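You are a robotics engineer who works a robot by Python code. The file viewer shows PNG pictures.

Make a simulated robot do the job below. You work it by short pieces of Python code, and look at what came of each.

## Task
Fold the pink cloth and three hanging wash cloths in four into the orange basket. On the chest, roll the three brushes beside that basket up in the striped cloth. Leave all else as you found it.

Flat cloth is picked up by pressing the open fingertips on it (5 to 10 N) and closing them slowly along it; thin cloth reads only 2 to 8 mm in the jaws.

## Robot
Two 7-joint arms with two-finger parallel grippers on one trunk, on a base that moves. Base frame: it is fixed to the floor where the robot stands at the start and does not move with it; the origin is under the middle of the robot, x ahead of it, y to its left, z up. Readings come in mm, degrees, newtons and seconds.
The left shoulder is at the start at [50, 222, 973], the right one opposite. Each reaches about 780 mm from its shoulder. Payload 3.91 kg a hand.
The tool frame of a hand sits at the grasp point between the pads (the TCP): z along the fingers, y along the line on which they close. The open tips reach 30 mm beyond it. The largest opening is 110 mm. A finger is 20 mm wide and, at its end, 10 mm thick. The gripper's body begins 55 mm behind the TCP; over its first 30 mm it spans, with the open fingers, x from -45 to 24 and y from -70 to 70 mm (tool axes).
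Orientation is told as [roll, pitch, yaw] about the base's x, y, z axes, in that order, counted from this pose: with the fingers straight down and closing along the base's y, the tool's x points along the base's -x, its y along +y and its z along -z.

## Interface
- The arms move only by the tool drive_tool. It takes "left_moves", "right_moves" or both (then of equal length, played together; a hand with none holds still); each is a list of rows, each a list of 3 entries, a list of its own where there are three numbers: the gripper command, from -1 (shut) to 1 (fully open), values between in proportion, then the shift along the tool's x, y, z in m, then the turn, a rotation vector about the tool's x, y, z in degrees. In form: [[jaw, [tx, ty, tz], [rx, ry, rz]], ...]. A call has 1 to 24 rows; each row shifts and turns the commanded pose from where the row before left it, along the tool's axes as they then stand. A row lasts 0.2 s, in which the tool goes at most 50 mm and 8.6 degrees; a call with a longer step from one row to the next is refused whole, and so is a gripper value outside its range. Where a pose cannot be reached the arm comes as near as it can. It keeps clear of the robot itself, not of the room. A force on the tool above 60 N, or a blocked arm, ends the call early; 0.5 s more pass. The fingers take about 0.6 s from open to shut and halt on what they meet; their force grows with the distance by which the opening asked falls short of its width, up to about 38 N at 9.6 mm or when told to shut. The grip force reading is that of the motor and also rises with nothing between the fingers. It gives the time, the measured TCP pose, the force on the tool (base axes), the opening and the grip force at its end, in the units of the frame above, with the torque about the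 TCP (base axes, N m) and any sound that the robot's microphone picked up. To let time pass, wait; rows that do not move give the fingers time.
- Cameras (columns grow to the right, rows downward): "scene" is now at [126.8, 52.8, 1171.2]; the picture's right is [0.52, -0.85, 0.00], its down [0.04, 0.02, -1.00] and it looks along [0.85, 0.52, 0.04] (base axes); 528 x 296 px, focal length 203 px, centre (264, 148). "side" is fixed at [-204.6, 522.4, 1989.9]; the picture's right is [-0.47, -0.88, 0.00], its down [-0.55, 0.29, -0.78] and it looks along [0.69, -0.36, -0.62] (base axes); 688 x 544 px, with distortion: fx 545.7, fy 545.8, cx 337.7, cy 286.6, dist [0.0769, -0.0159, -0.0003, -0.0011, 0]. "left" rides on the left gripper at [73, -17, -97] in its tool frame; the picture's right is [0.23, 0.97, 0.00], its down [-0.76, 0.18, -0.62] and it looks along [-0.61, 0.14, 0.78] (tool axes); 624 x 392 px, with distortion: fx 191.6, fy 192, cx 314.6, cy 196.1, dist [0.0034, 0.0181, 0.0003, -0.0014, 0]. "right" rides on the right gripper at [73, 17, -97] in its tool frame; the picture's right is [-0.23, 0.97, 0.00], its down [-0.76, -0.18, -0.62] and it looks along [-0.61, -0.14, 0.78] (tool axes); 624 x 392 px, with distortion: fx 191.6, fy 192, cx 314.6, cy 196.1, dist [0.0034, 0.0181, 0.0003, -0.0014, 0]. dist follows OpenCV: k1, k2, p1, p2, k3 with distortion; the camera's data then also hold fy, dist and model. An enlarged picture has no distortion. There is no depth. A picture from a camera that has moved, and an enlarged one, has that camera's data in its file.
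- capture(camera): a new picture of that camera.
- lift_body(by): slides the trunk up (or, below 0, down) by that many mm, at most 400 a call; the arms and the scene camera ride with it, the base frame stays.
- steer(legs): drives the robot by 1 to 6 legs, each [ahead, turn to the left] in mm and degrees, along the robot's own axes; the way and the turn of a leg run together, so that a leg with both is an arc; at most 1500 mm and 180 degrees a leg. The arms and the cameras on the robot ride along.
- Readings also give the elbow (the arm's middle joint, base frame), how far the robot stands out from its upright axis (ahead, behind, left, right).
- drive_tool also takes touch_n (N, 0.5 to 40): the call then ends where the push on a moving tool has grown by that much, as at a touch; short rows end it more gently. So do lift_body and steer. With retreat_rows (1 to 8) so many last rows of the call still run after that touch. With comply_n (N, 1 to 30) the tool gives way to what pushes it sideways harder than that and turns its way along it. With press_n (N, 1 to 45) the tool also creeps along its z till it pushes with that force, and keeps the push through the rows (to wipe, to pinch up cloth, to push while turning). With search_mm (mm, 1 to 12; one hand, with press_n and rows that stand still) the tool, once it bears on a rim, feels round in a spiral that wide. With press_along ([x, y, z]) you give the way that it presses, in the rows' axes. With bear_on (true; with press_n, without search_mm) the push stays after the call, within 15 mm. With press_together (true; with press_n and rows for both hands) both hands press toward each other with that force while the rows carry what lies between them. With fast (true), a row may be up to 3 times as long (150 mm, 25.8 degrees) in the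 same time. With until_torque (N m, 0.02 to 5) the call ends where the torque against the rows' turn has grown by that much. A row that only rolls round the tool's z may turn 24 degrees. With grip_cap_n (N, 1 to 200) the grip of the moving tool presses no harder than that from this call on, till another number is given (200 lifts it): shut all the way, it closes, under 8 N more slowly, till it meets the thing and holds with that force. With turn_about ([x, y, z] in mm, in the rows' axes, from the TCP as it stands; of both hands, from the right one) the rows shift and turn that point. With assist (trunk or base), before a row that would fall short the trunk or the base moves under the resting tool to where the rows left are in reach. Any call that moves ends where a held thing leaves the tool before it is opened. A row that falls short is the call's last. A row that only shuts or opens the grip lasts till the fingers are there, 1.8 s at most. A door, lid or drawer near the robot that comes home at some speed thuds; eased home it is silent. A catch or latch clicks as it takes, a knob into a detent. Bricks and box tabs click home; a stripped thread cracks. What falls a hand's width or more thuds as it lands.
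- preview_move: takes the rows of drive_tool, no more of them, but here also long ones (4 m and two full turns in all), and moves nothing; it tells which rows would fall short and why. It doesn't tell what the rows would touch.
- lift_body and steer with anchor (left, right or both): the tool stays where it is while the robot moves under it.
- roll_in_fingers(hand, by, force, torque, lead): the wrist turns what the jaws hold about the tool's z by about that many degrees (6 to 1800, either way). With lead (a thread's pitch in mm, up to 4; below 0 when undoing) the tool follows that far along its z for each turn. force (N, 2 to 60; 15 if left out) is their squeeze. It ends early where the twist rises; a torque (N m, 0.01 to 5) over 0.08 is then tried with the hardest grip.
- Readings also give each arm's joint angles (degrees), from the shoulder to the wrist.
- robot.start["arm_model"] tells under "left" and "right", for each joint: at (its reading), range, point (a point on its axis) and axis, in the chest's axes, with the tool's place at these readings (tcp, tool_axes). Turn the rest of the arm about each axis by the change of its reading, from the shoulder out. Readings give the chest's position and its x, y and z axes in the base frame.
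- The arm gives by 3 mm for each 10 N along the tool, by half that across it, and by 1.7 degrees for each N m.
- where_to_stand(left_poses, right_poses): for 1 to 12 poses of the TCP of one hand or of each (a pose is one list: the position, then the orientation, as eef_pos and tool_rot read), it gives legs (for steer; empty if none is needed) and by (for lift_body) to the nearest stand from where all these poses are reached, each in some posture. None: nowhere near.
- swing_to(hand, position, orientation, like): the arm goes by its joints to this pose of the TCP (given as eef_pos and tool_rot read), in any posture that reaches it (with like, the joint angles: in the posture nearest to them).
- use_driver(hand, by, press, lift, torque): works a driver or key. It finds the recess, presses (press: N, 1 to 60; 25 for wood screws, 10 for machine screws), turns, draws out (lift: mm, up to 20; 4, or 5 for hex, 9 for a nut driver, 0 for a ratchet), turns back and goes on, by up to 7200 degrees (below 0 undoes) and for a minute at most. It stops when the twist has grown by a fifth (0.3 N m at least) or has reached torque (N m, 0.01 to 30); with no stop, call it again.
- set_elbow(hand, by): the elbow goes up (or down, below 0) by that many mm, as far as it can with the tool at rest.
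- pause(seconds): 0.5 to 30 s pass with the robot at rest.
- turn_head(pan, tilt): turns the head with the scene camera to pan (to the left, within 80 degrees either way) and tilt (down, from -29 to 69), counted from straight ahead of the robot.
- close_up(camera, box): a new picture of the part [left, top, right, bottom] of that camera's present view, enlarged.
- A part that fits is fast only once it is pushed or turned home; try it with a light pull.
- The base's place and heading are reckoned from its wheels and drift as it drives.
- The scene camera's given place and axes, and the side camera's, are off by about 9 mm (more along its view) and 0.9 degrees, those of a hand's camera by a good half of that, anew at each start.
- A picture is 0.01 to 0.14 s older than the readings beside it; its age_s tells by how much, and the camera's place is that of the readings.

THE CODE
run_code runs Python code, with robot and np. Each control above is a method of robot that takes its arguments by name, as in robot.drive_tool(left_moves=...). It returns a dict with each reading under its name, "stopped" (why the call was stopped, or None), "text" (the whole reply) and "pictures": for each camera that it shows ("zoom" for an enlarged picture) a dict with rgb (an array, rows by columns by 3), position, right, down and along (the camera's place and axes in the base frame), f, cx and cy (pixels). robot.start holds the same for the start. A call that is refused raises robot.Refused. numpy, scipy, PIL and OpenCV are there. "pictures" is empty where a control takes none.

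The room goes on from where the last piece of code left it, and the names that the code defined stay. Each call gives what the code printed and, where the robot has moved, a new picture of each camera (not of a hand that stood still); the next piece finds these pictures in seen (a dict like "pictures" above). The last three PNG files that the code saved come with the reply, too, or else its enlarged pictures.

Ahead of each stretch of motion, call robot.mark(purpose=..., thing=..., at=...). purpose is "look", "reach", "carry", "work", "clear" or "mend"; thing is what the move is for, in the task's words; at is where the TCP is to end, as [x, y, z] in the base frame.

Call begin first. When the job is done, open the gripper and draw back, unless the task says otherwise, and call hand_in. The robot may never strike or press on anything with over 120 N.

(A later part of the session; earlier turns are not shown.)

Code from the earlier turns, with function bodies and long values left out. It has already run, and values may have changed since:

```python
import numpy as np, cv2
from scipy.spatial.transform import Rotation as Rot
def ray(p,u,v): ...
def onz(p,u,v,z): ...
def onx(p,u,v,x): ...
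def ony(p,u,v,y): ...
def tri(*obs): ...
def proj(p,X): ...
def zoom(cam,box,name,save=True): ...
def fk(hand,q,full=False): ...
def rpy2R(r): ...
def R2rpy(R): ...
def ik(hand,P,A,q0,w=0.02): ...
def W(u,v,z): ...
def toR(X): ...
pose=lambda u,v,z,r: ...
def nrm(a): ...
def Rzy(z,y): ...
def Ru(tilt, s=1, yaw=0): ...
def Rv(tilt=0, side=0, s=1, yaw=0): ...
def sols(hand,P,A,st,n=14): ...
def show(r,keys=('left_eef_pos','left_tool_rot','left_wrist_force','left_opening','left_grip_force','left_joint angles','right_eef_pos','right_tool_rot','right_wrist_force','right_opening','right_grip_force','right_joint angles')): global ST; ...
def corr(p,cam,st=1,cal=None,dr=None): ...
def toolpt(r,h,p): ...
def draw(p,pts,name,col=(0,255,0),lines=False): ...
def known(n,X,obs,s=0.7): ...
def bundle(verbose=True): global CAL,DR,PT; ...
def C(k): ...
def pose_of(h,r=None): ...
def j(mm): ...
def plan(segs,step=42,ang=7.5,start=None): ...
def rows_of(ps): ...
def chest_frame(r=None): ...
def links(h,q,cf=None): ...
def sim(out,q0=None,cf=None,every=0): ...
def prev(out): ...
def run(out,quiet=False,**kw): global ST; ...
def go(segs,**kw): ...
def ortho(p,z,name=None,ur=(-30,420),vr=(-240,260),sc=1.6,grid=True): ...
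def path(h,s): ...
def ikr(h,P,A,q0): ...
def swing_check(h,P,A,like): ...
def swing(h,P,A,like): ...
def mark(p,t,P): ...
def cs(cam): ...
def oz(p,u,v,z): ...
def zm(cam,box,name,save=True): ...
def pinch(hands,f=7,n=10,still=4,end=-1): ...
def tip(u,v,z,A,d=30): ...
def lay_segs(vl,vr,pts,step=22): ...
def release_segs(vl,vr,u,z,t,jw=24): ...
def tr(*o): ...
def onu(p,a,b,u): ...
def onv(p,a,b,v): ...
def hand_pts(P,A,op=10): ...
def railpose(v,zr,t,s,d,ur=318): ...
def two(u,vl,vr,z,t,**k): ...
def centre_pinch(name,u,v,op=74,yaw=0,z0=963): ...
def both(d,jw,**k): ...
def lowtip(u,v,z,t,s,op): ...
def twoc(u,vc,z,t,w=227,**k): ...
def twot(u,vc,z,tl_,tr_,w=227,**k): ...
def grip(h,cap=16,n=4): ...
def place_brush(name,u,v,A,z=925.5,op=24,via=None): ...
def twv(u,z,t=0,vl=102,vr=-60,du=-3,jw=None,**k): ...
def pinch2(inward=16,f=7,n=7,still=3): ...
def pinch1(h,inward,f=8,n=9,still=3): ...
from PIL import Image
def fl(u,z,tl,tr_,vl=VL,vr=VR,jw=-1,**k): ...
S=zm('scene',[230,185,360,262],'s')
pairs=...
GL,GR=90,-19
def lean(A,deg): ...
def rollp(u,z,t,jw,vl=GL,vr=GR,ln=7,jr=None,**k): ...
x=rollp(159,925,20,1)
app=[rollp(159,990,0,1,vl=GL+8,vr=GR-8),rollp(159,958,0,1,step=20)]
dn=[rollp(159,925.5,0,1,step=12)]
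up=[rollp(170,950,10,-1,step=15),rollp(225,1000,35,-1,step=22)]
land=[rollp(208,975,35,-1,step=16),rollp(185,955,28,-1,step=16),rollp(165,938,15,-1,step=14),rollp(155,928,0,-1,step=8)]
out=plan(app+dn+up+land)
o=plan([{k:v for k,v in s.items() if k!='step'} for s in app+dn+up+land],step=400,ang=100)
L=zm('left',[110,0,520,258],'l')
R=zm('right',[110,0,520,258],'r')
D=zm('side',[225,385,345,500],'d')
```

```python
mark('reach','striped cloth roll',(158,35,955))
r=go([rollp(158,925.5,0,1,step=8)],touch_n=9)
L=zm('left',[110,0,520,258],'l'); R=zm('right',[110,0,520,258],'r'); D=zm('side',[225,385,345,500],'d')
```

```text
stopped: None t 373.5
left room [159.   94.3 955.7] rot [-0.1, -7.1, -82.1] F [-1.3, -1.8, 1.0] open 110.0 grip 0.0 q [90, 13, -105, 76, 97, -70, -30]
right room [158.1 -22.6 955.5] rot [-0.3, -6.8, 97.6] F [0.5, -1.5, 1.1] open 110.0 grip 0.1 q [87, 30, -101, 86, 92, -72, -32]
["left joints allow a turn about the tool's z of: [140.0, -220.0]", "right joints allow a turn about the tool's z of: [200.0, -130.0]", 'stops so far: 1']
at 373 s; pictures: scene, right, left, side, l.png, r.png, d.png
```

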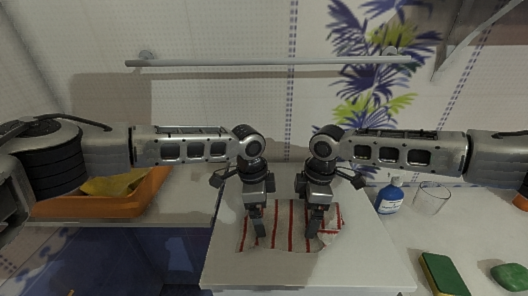

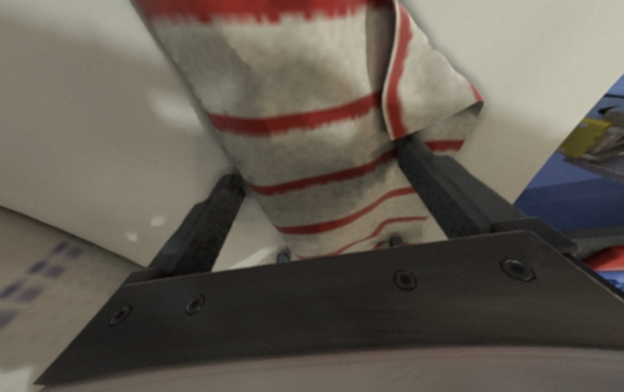

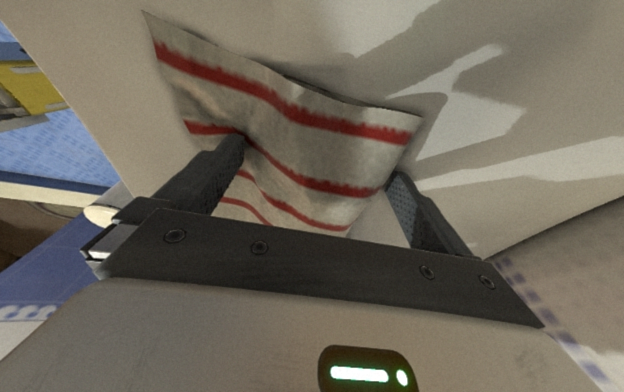

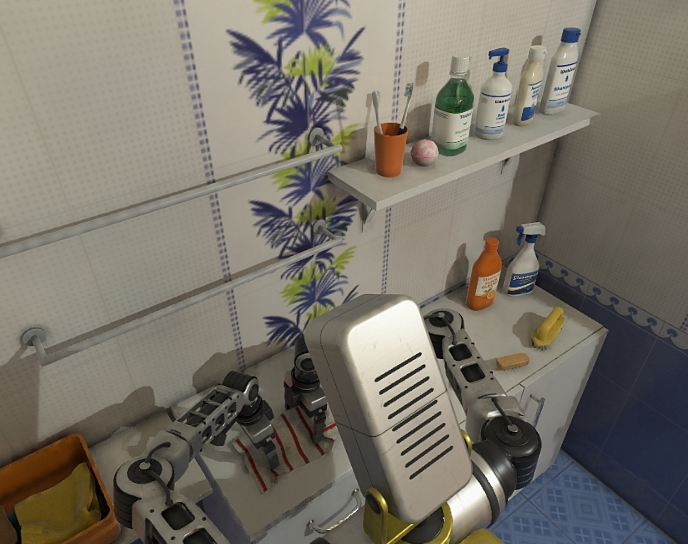

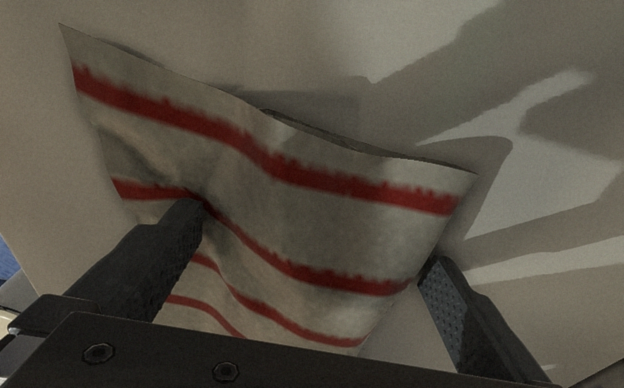

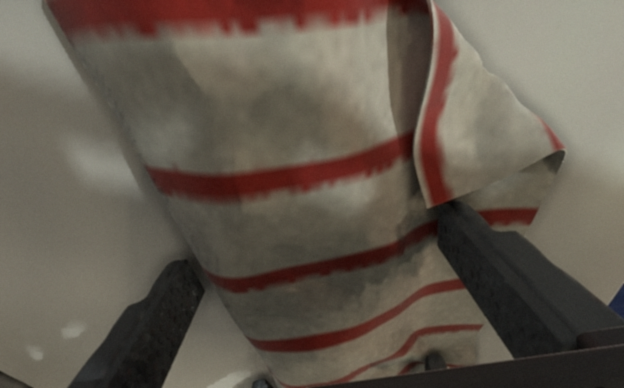

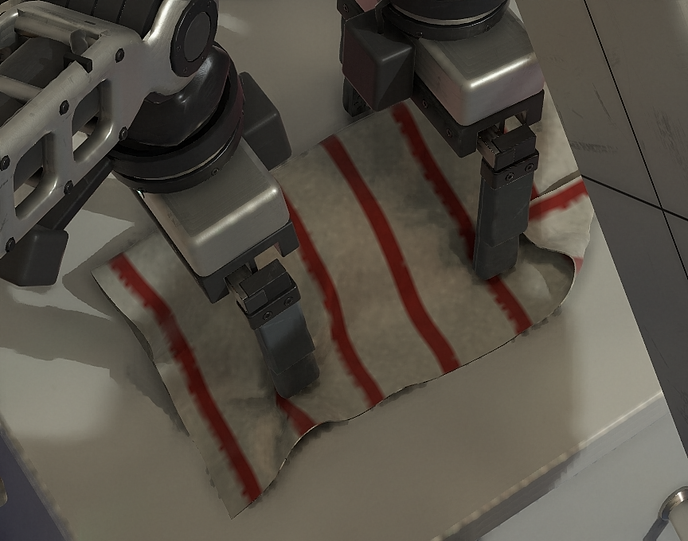

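```python
mark('work','striped cloth roll',(158,35,955))
r=go([{'left':(None,None,j(40)),'right':(None,None,j(40)),'n':6},{'left':(None,None,-1),'right':(None,None,-1),'n':3}],grip_cap_n=10)
L=zm('left',[110,0,520,258],'l'); R=zm('right',[110,0,520,258],'r'); D=zm('side',[225,385,345,500],'d')
```

```text
stopped: None t 380.7
left room [157.9  93.7 956.8] rot [0.4, -7.0, -82.6] F [-0.6, -1.6, 2.3] open 23.7 grip 7.3 q [90, 13, -105, 76, 97, -70, -30]
right room [158.1 -22.5 956.3] rot [-0.3, -7.0, 98.1] F [0.3, -1.2, 2.1] open 20.5 grip 8.9 q [87, 30, -100, 86, 92, -72, -33]
["left joints allow a turn about the tool's z of: [140.0, -220.0]", "right joints allow a turn about the tool's z of: [200.0, -130.0]", 'stops so far: 1']
at 381 s; pictures: scene, right, left, side, l.png, r.png, d.png
```

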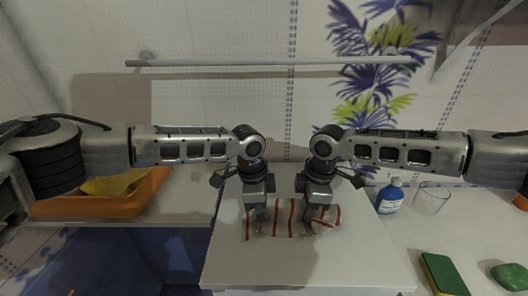

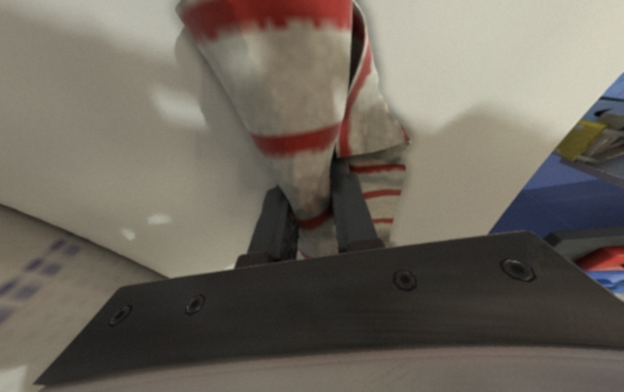

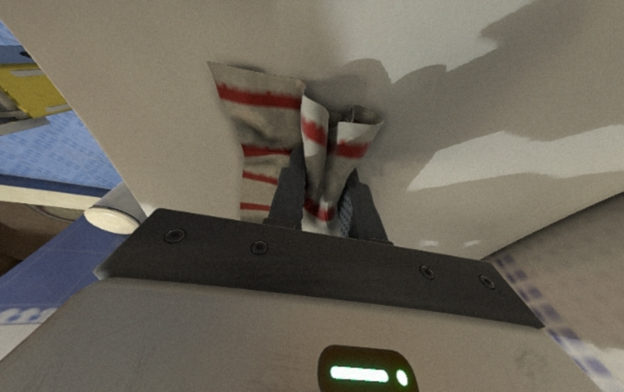

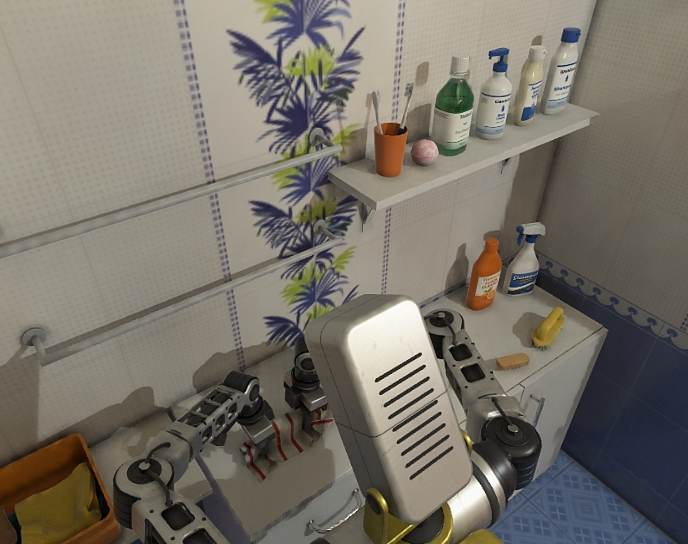

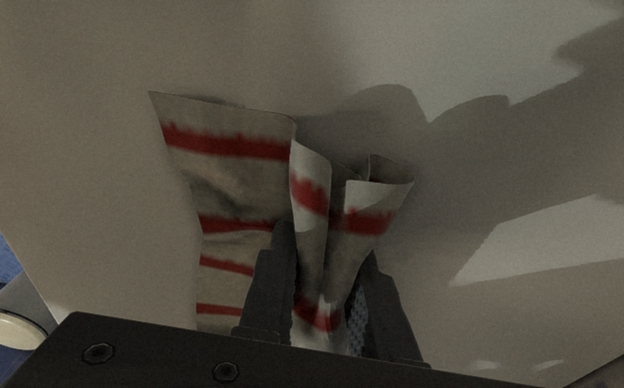

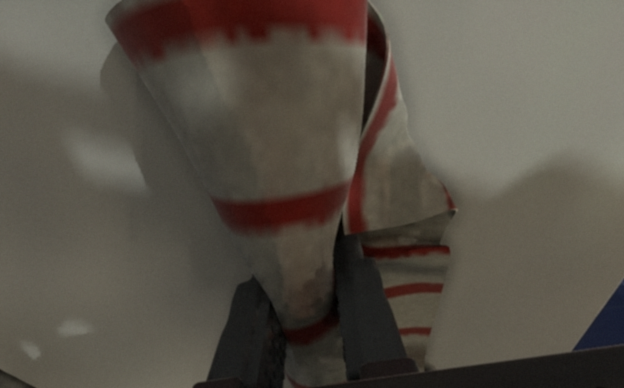

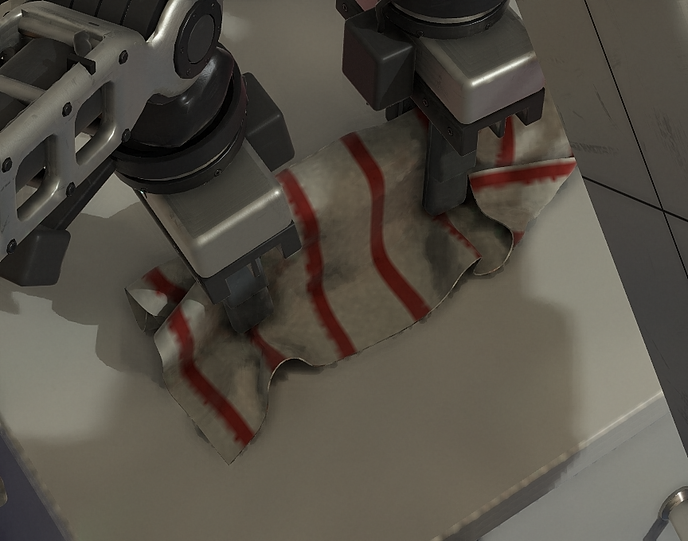

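```python
S=zm('scene',[230,185,360,262],'s')
for h in ('left','right'):
    r=robot.capture(camera=h); Image.fromarray(r['pictures'][h]['rgb'][:260,130:500]).resize((1110,780),Image.LANCZOS).save(h+'_c.png')
```

```text
at 381 s; pictures: s.png, left_c.png, right_c.png
```

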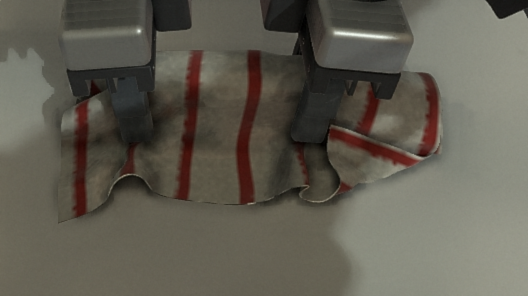

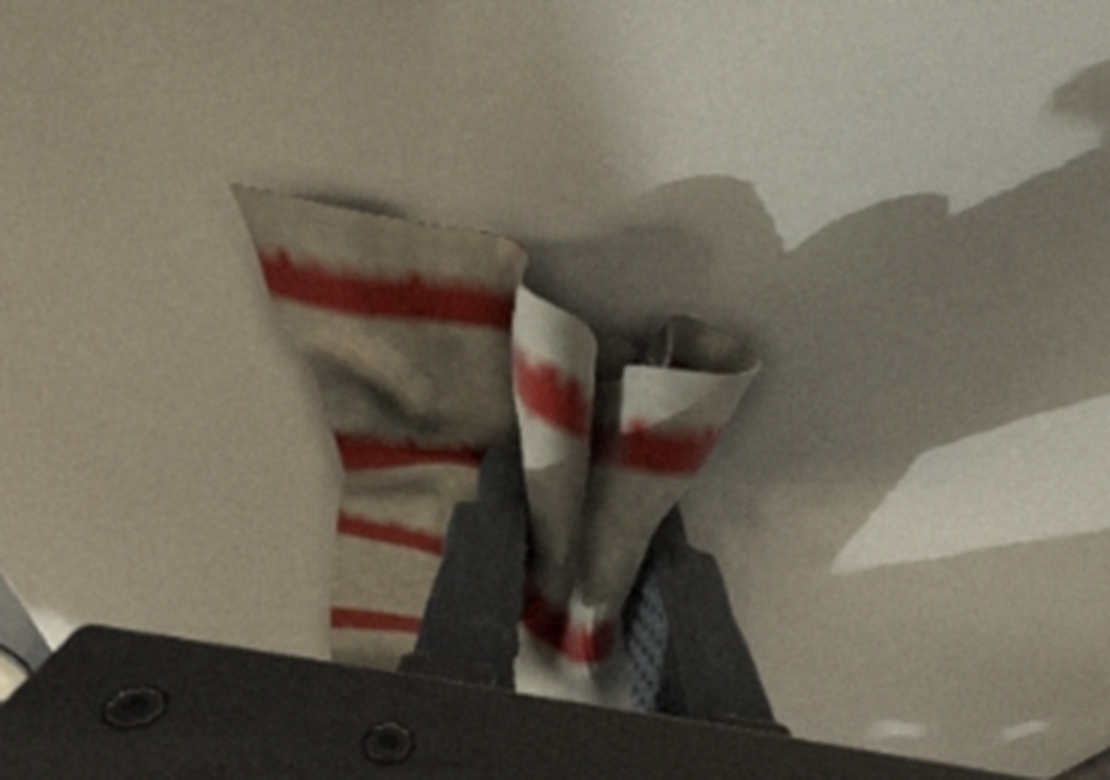

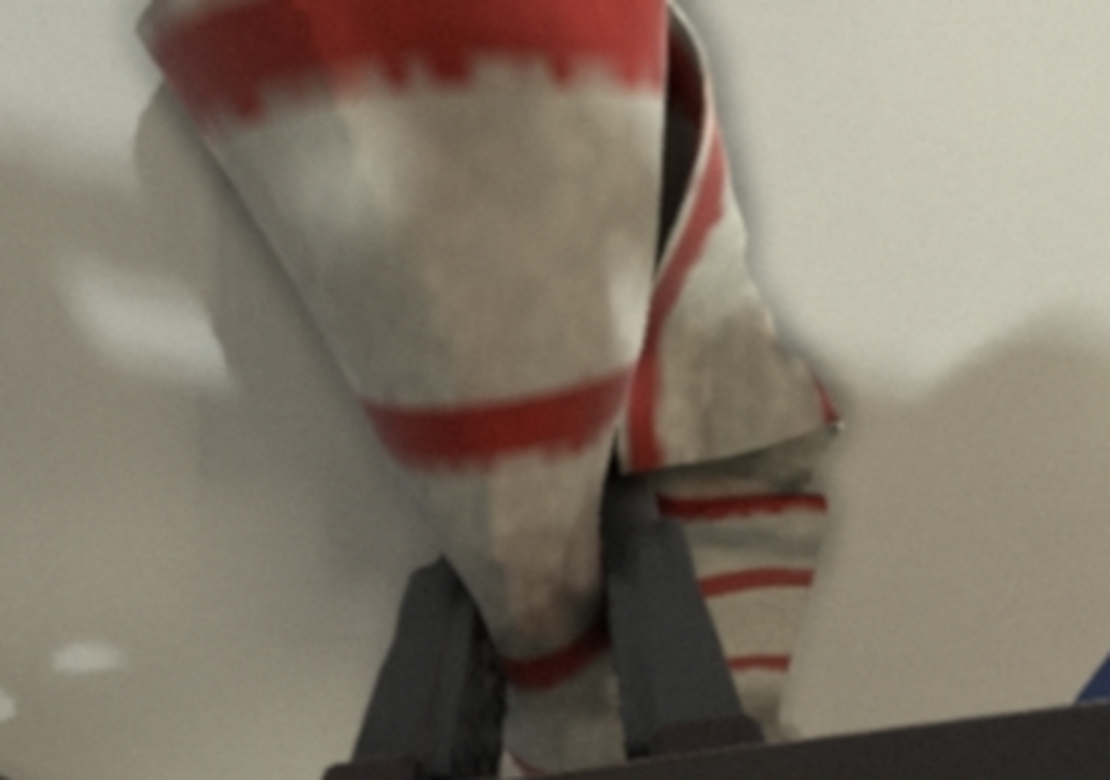

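```python
up=[rollp(168,948,10,-1,step=12),rollp(222,995,38,-1,step=18)]
out=plan(up); sim(out); r=prev(out)
if 'every row' in r['text']:
    mark('work','striped cloth roll',(204,35,1019))
    run(out)
    L=zm('left',[110,0,520,258],'l'); R=zm('right',[110,0,520,258],'r'); S=zm('scene',[230,150,360,227],'s')
```

```text
left rows 6 worst err 0.0 min margin [ 72  38  37  48  71  48 146] end [  98   18 -110   96   56  -59    0]
right rows 6 worst err 0.0 min margin [ 78  55  44  38  76  45 142] end [  92   37 -103  106   51  -62   -9]
PREVIEW every row is in reach
stopped: None t 382.5
left room [ 204.1   94.1 1016.9] rot [38.2, -5.6, -86.7] F [-0.2, -3.7, 0.1] open 22.4 grip 7.8 q [100, 17, -113, 96, 56, -57, 1]
right room [ 204.   -23.4 1017.7] rot [-38.0, -5.6, 101.9] F [0.5, 1.3, 1.8] open 18.3 grip 7.5 q [92, 37, -104, 106, 51, -61, -8]
["left joints allow a turn about the tool's z of: [190.0, -250.0]", "right joints allow a turn about the tool's z of: [260.0, -190.0]", 'stops so far: 1']
at 383 s; pictures: scene, right, left, side, l.png, r.png, s.png
```

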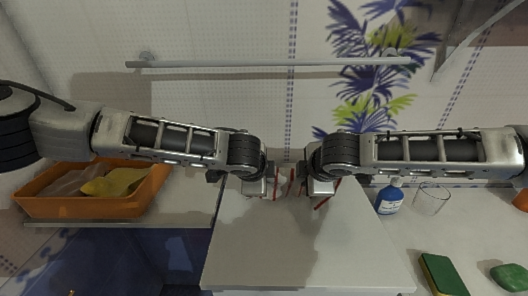

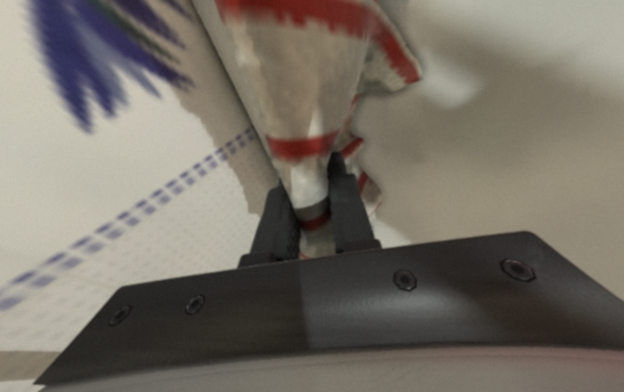

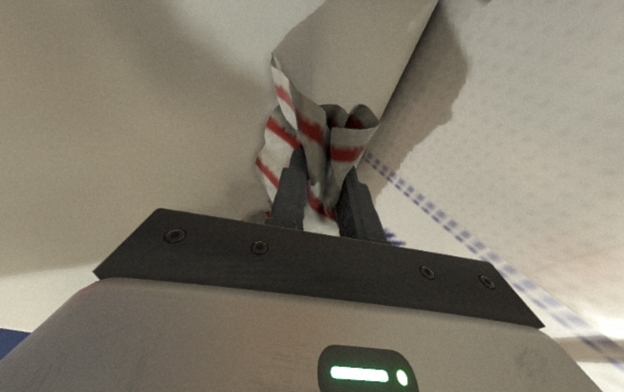

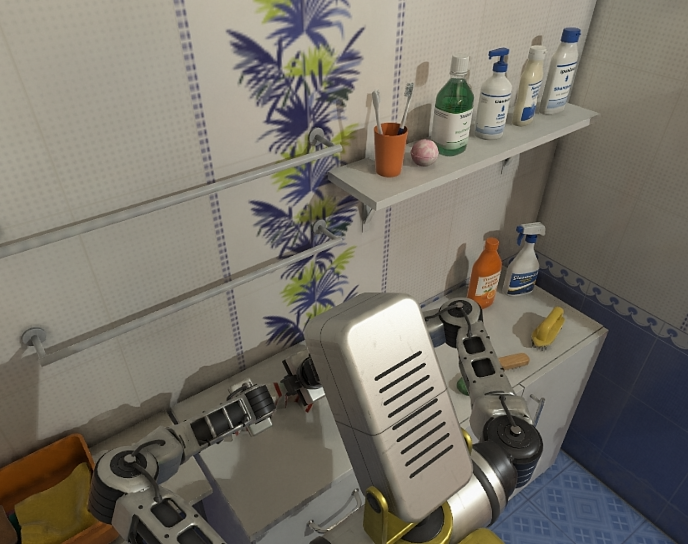

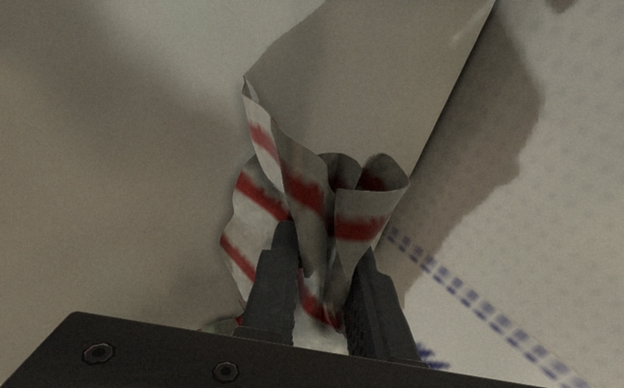

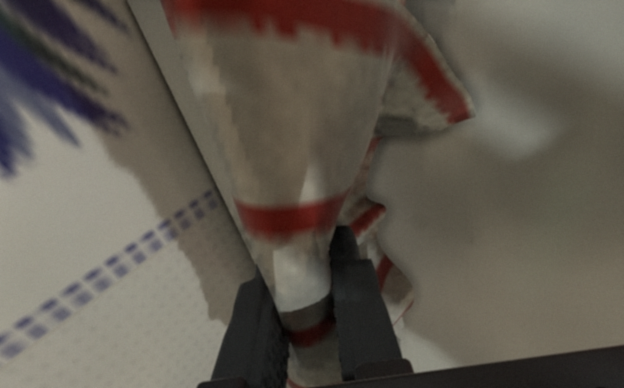

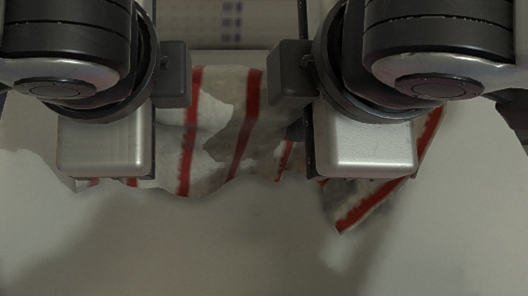

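```python
print('R corner',tr((S,338,233),(R,472,115)))
print('L corner',tr((S,76,192),(L,246,76)))
print('mid hem',tr((S,185,197),(L,222,238)), tr((S,278,181),(R,383,207)))
D=zm('side',[230,350,340,440],'d')
```

```text
R corner (array([180.9, -48.2, 918.4]), [0.7, 0.7])
L corner (array([215.3, 138.4, 922.8]), [1.5, 1.5])
mid hem (array([199.5,  58.6, 935.6]), [1.4, 1.4]) (array([215.9,  -8.7, 934. ]), [0.4, 0.4])
at 383 s; pictures: d.png
```

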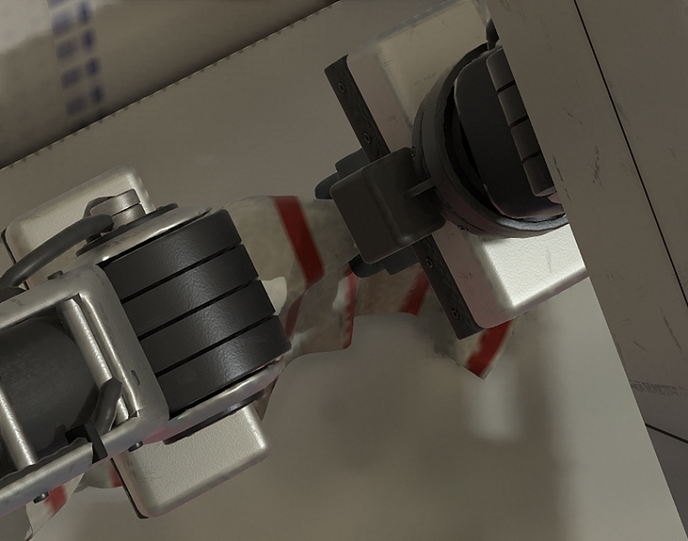

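```python
l1=[rollp(230,1011,43,-1,step=10),rollp(218,986,43,-1,step=14),rollp(188,970,40,-1,step=12)]
out=plan(l1); sim(out); r=prev(out)
if 'every row' in r['text']:
    mark('work','striped cloth roll',(169,35,993))
    run(out)
    L=zm('left',[110,0,520,258],'l'); R=zm('right',[110,0,520,258],'r'); S=zm('scene',[230,165,360,242],'s')
```

```text
left rows 7 worst err 0.0 min margin [ 69  41  32  40 111  54 161] end [  97   18 -115  104   46  -61   11]
right rows 7 worst err 0.0 min margin [ 77  60  41  30 116  51 165] end [  89   38 -106  114   41  -64    1]
PREVIEW every row is in reach
stopped: None t 384.8
left room [169.5  94.  993.3] rot [39.8, -5.4, -86.5] F [0.9, -2.3, -0.5] open 3.6 grip 15.1 q [98, 18, -115, 104, 48, -61, 11]
right room [169.  -22.7 992.5] rot [-40.3, -5.5, 101.9] F [1.6, 0.5, 0.9] open 17.9 grip 6.7 q [90, 38, -106, 114, 41, -64, 1]
["left joints allow a turn about the tool's z of: [210.0, -230.0]", "right joints allow a turn about the tool's z of: [250.0, -200.0]", 'stops so far: 1']
at 385 s; pictures: scene, right, left, side, l.png, r.png, s.png
```

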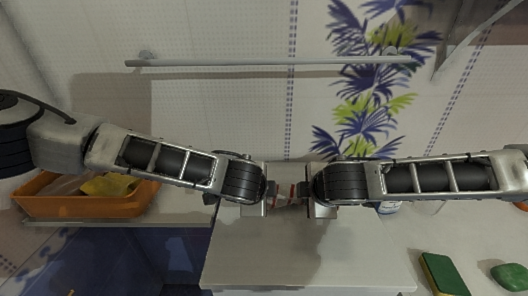

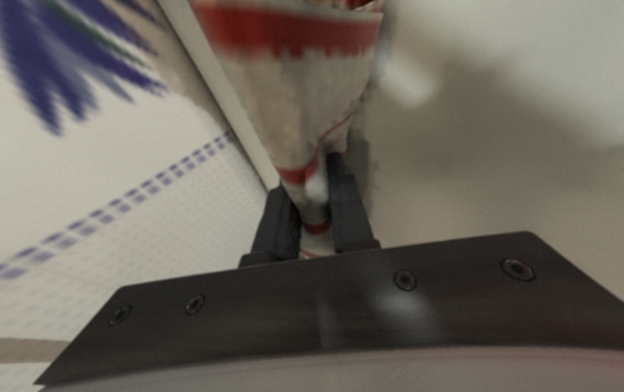

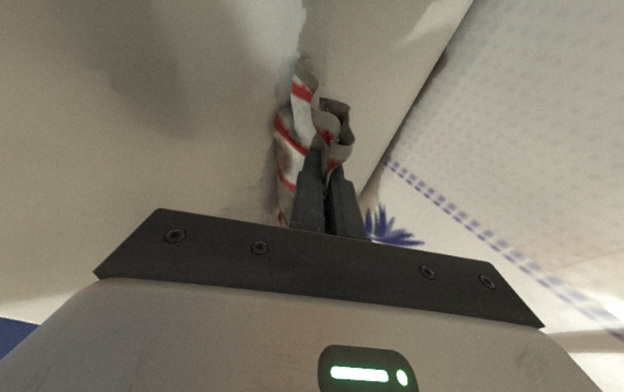

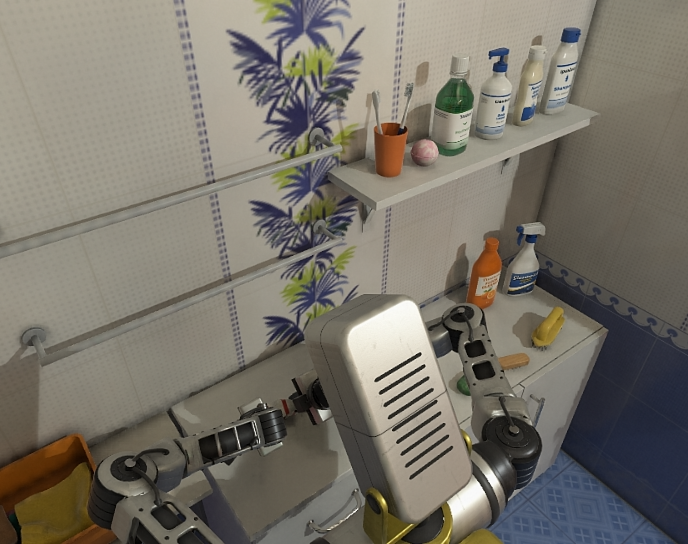

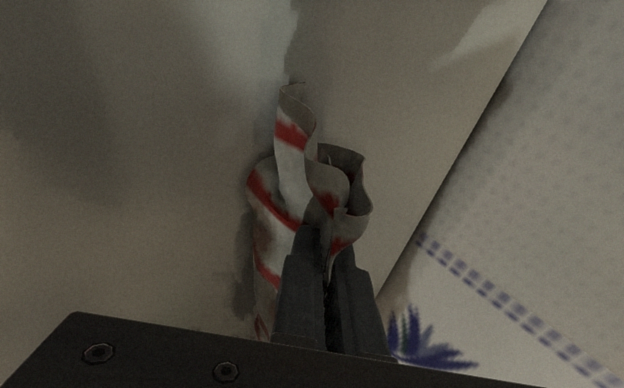

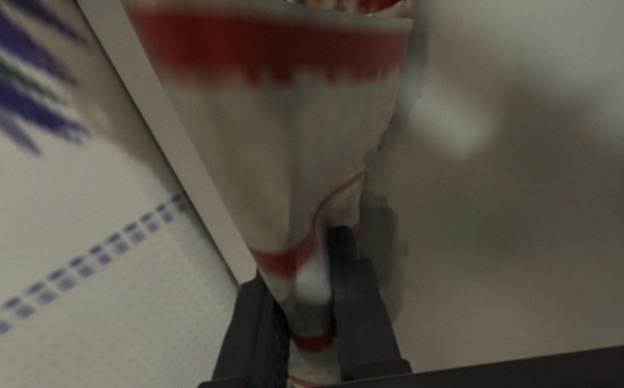

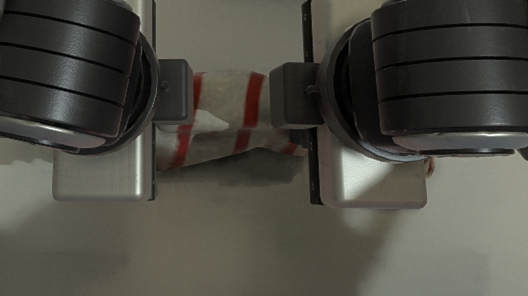

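```python
def bright(name,g=1.8):
    im=np.array(Image.open(name+'.png')).astype(float)/255
    Image.fromarray((np.clip(im*g,0,1)**0.8*255).astype(np.uint8)).save(name+'_b.png')
L=zm('left',[240,40,400,230],'l'); R=zm('right',[180,0,440,200],'r'); D=zm('side',[240,365,340,450],'d')
bright('l'); bright('r'); bright('d')
```

```text
at 385 s; pictures: l_b.png, r_b.png, d_b.png
```

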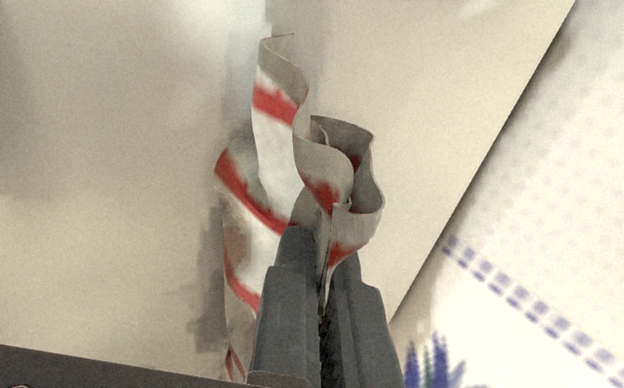

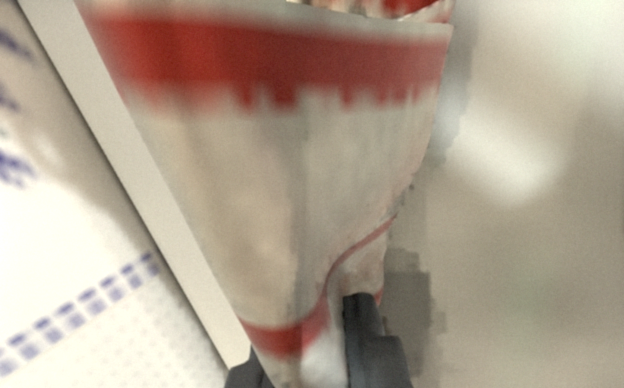

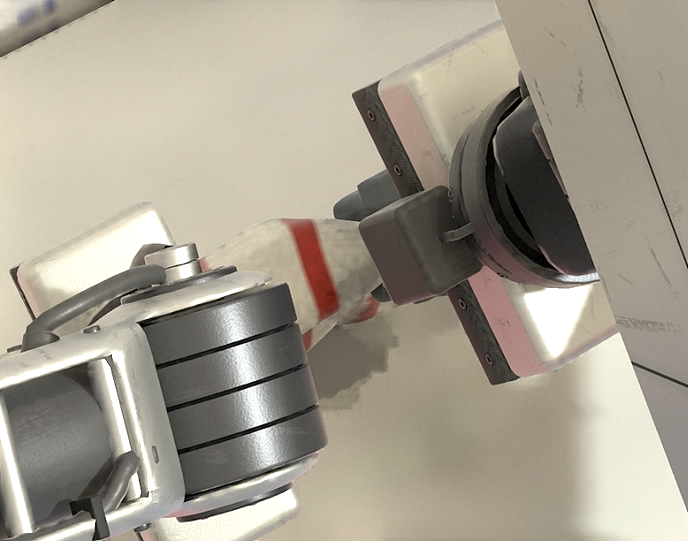

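```python
l2=[rollp(166,957,36,-1,step=9),rollp(148,944,28,-1,step=8),rollp(141,938,22,-1,step=5)]
out=plan(l2); sim(out); r=prev(out)
if 'every row' in r['text']:
    mark('work','striped cloth roll',(130,35,966))
    run(out,touch_n=7)
    L=zm('left',[110,0,520,258],'l'); R=zm('right',[110,0,520,258],'r'); S=zm('scene',[230,180,360,257],'s')
```

```text
left rows 8 worst err 0.0 min margin [ 72  41  32  37  96  54 160] end [  96   18 -113  102   68  -60    0]
right rows 8 worst err 0.0 min margin [ 80  61  40  28 102  50 164] end [  90   38 -105  112   62  -64   -8]
PREVIEW every row is in reach
stopped: None t 387.2
left room [130.3  93.2 967.9] rot [22.7, -6.4, -84.7] F [0.1, -0.5, 5.9] open 3.6 grip 14.9 q [97, 18, -114, 102, 68, -59, 1]
right room [129.8 -22.2 966. ] rot [-22.3, -6.2, 100.2] F [0.9, -2.3, -0.4] open 18.5 grip 8.9 q [90, 38, -106, 112, 62, -64, -7]
["left joints allow a turn about the tool's z of: [180.0, -230.0]", "right joints allow a turn about the tool's z of: [250.0, -180.0]", 'stops so far: 1']
at 387 s; pictures: scene, right, left, side, l.png, r.png, s.png
```

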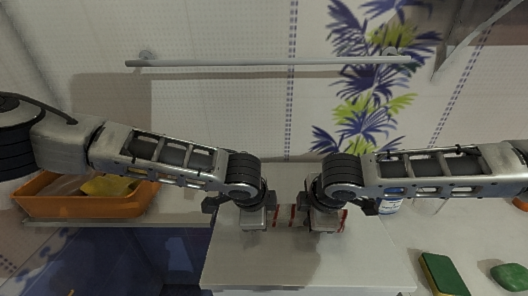

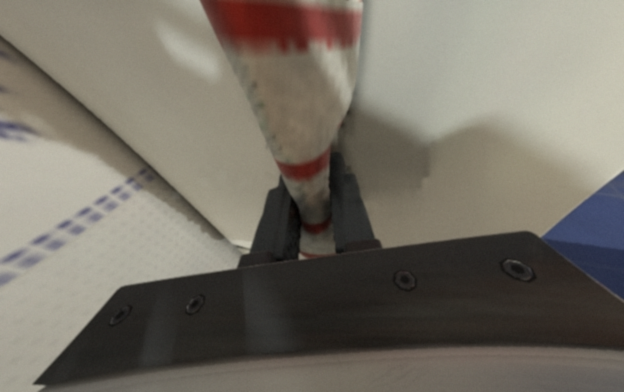

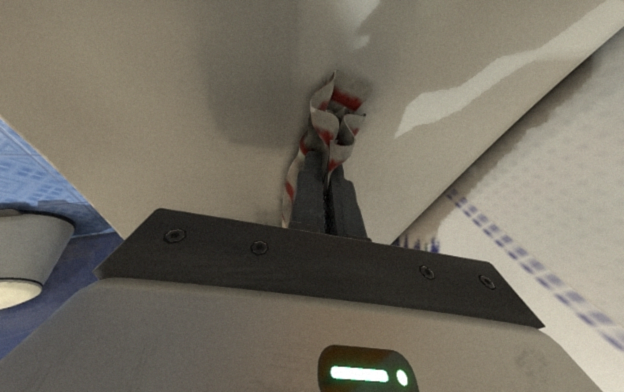

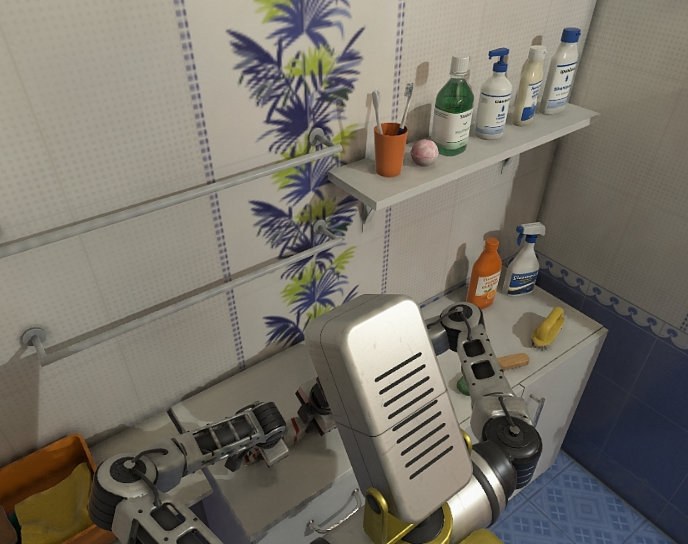

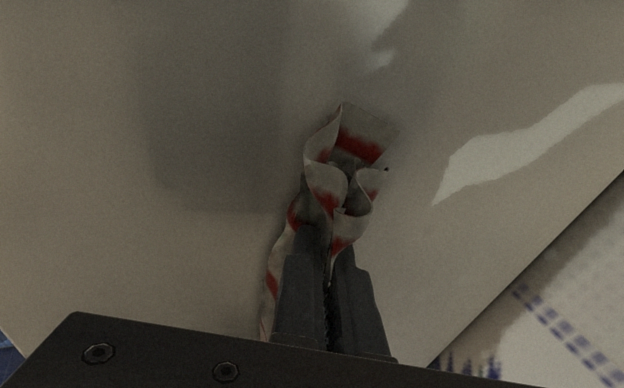

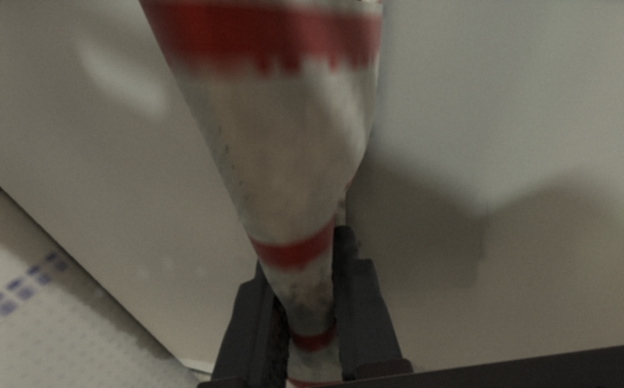

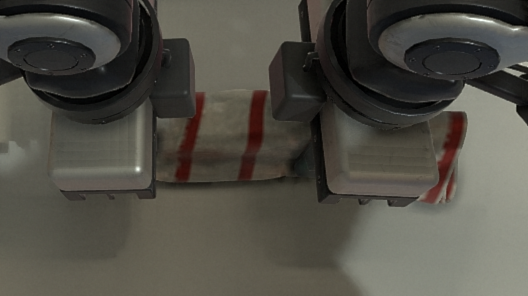

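```python
def mix(a,b,**k): return dict(left=a['left'],right=b['right'],**k)
r1=[mix(rollp(142,944,16,j(22)),rollp(142,935,14,j(30)),n=2),
    mix(rollp(143,950,10,j(56)),rollp(143,940,8,j(56)),n=3),
    rollp(140,1000,6,j(66),vl=GL+4,vr=GR-4,step=20),
    rollp(120,1075,10,j(70),vl=GL+90,vr=GR-90,step=40)]
out=plan(r1); sim(out); r=prev(out)
if 'every row' in r['text']:
    mark('clear','striped cloth roll',(115,35,1104))
    run(out)
    L=zm('left',[110,0,520,258],'l'); R=zm('right',[110,0,520,258],'r'); S=zm('scene',[230,180,360,257],'s')
```

```text
left rows 12 worst err 0.0 min margin [ 61  40  35  39  65  39 148] end [ 109   36 -101  105   99  -76  -24]
right rows 12 worst err 0.0 min margin [ 66  57  42  34  68  33 140] end [104  53 -95 110  96 -82 -32]
PREVIEW every row is in reach
stopped: None t 390.5
left room [ 115.2  183.6 1102.5] rot [9.6, -6.8, -83.7] F [-0.6, -1.2, 0.5] open 70.7 grip 0.0 q [110, 36, -102, 105, 100, -76, -25]
right room [ 116.1 -113.8 1104.3] rot [-9.6, -7.2, 99.1] F [0.2, -1.1, -0.4] open 70.9 grip 0.1 q [105, 53, -95, 110, 96, -82, -33]
["left joints allow a turn about the tool's z of: [140.0, -200.0]", "right joints allow a turn about the tool's z of: [200.0, -140.0]", 'stops so far: 1']
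at 390 s; pictures: scene, right, left, side, l.png, r.png, s.png
```

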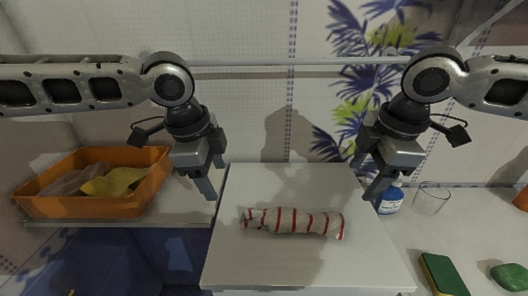

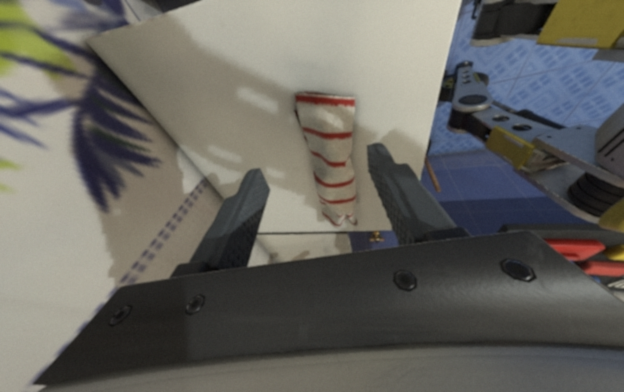

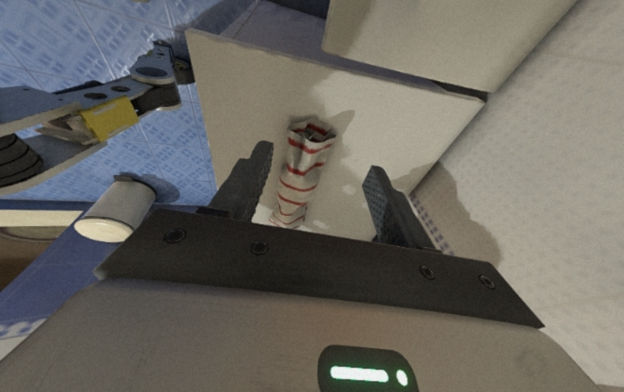

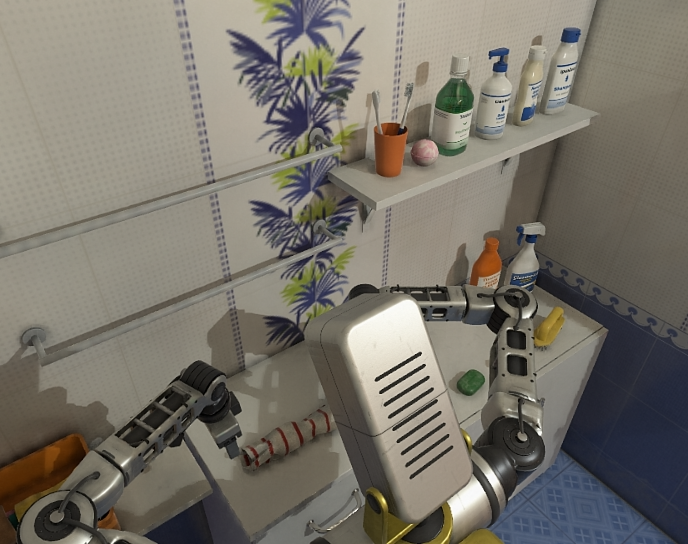

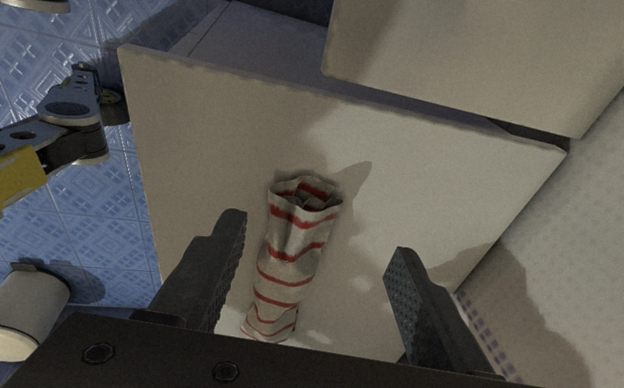

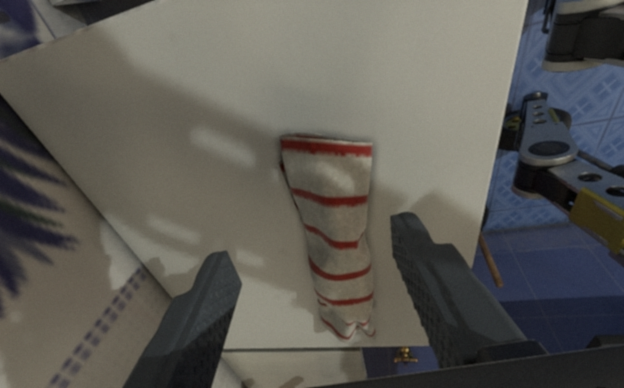

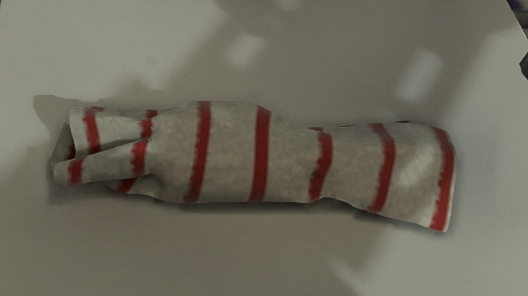

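```python
L=zm('left',[270,100,350,180],'l'); D=zm('side',[230,395,340,485],'d'); B=zm('scene',[0,135,185,230],'b')
bright('l'); bright('d',1.5); bright('b',1.6)
for p in [(55,175),(200,203),(322,198),(447,232)]: print('near',np.round(oz(S,*p,930)))
for p in [(70,110),(205,101),(320,127),(450,135)]: print('far',np.round(oz(S,*p,950)))
```

```text
near [123. 143. 930.]
near [104.  52. 930.]
near [108. -23. 930.]
near [ 87. -93. 930.]
far [158. 136. 950.]
far [166.  47. 950.]
far [146. -26. 950.]
far [ 140. -107.  950.]
at 390 s; pictures: l_b.png, d_b.png, b_b.png
```

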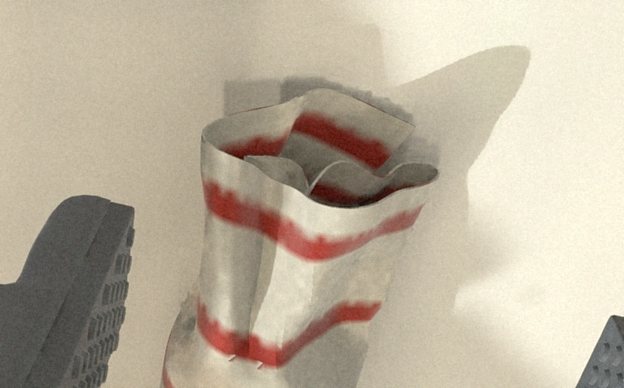

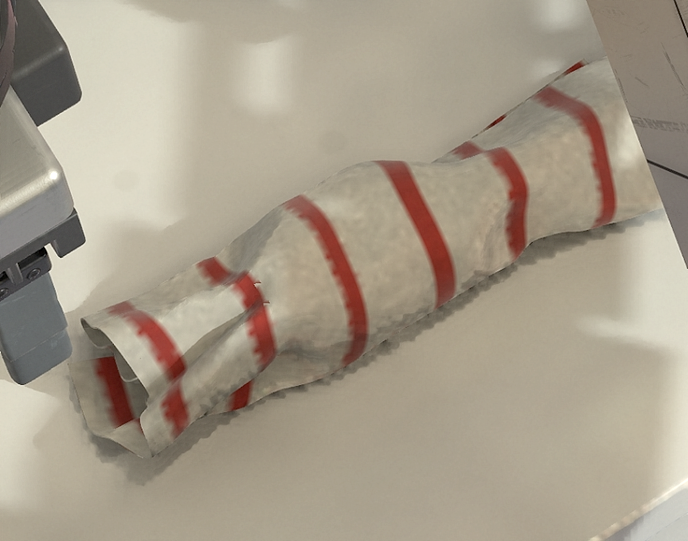

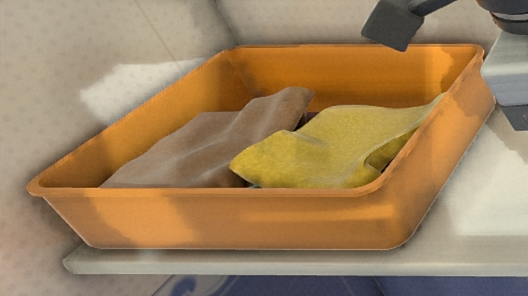

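```python
out=plan([rollp(40,1100,10,1,vl=GL+120,vr=GR-120,step=35)]); sim(out); r=prev(out)
if 'every row' in r['text']:
    mark('clear','striped cloth roll',(35,35,1129))
    run(out)
robot.pause(seconds=2)
S=zm('scene',[230,180,360,257],'s'); B=zm('side',[0,400,170,544],'b'); T=zm('side',[340,0,688,420],'t')
```

```text
left rows 3 worst err 0.0 min margin [ 54  63  46  20  61  36 150] end [ 116   48 -100  124  103  -79  -17]
right rows 3 worst err 0.0 min margin [ 60  81  52  17  63  28 141] end [110  66 -92 127 101 -87 -28]
PREVIEW every row is in reach
stopped: None t 391.5
left room [  34.4  213.5 1128.6] rot [10.4, -7.0, -83.3] F [0.8, -1.9, -0.3] open 110.0 grip 0.1 q [117, 48, -100, 124, 102, -79, -16]
right room [  34.2 -141.9 1128.9] rot [-10.4, -6.7, 99.1] F [-0.1, -0.5, 1.3] open 109.7 grip 0.1 q [110, 66, -91, 128, 100, -88, -27]
["left joints allow a turn about the tool's z of: [150.0, -190.0]", "right joints allow a turn about the tool's z of: [200.0, -140.0]", 'stops so far: 1']
at 393 s; pictures: scene, right, left, side, s.png, b.png, t.png
```

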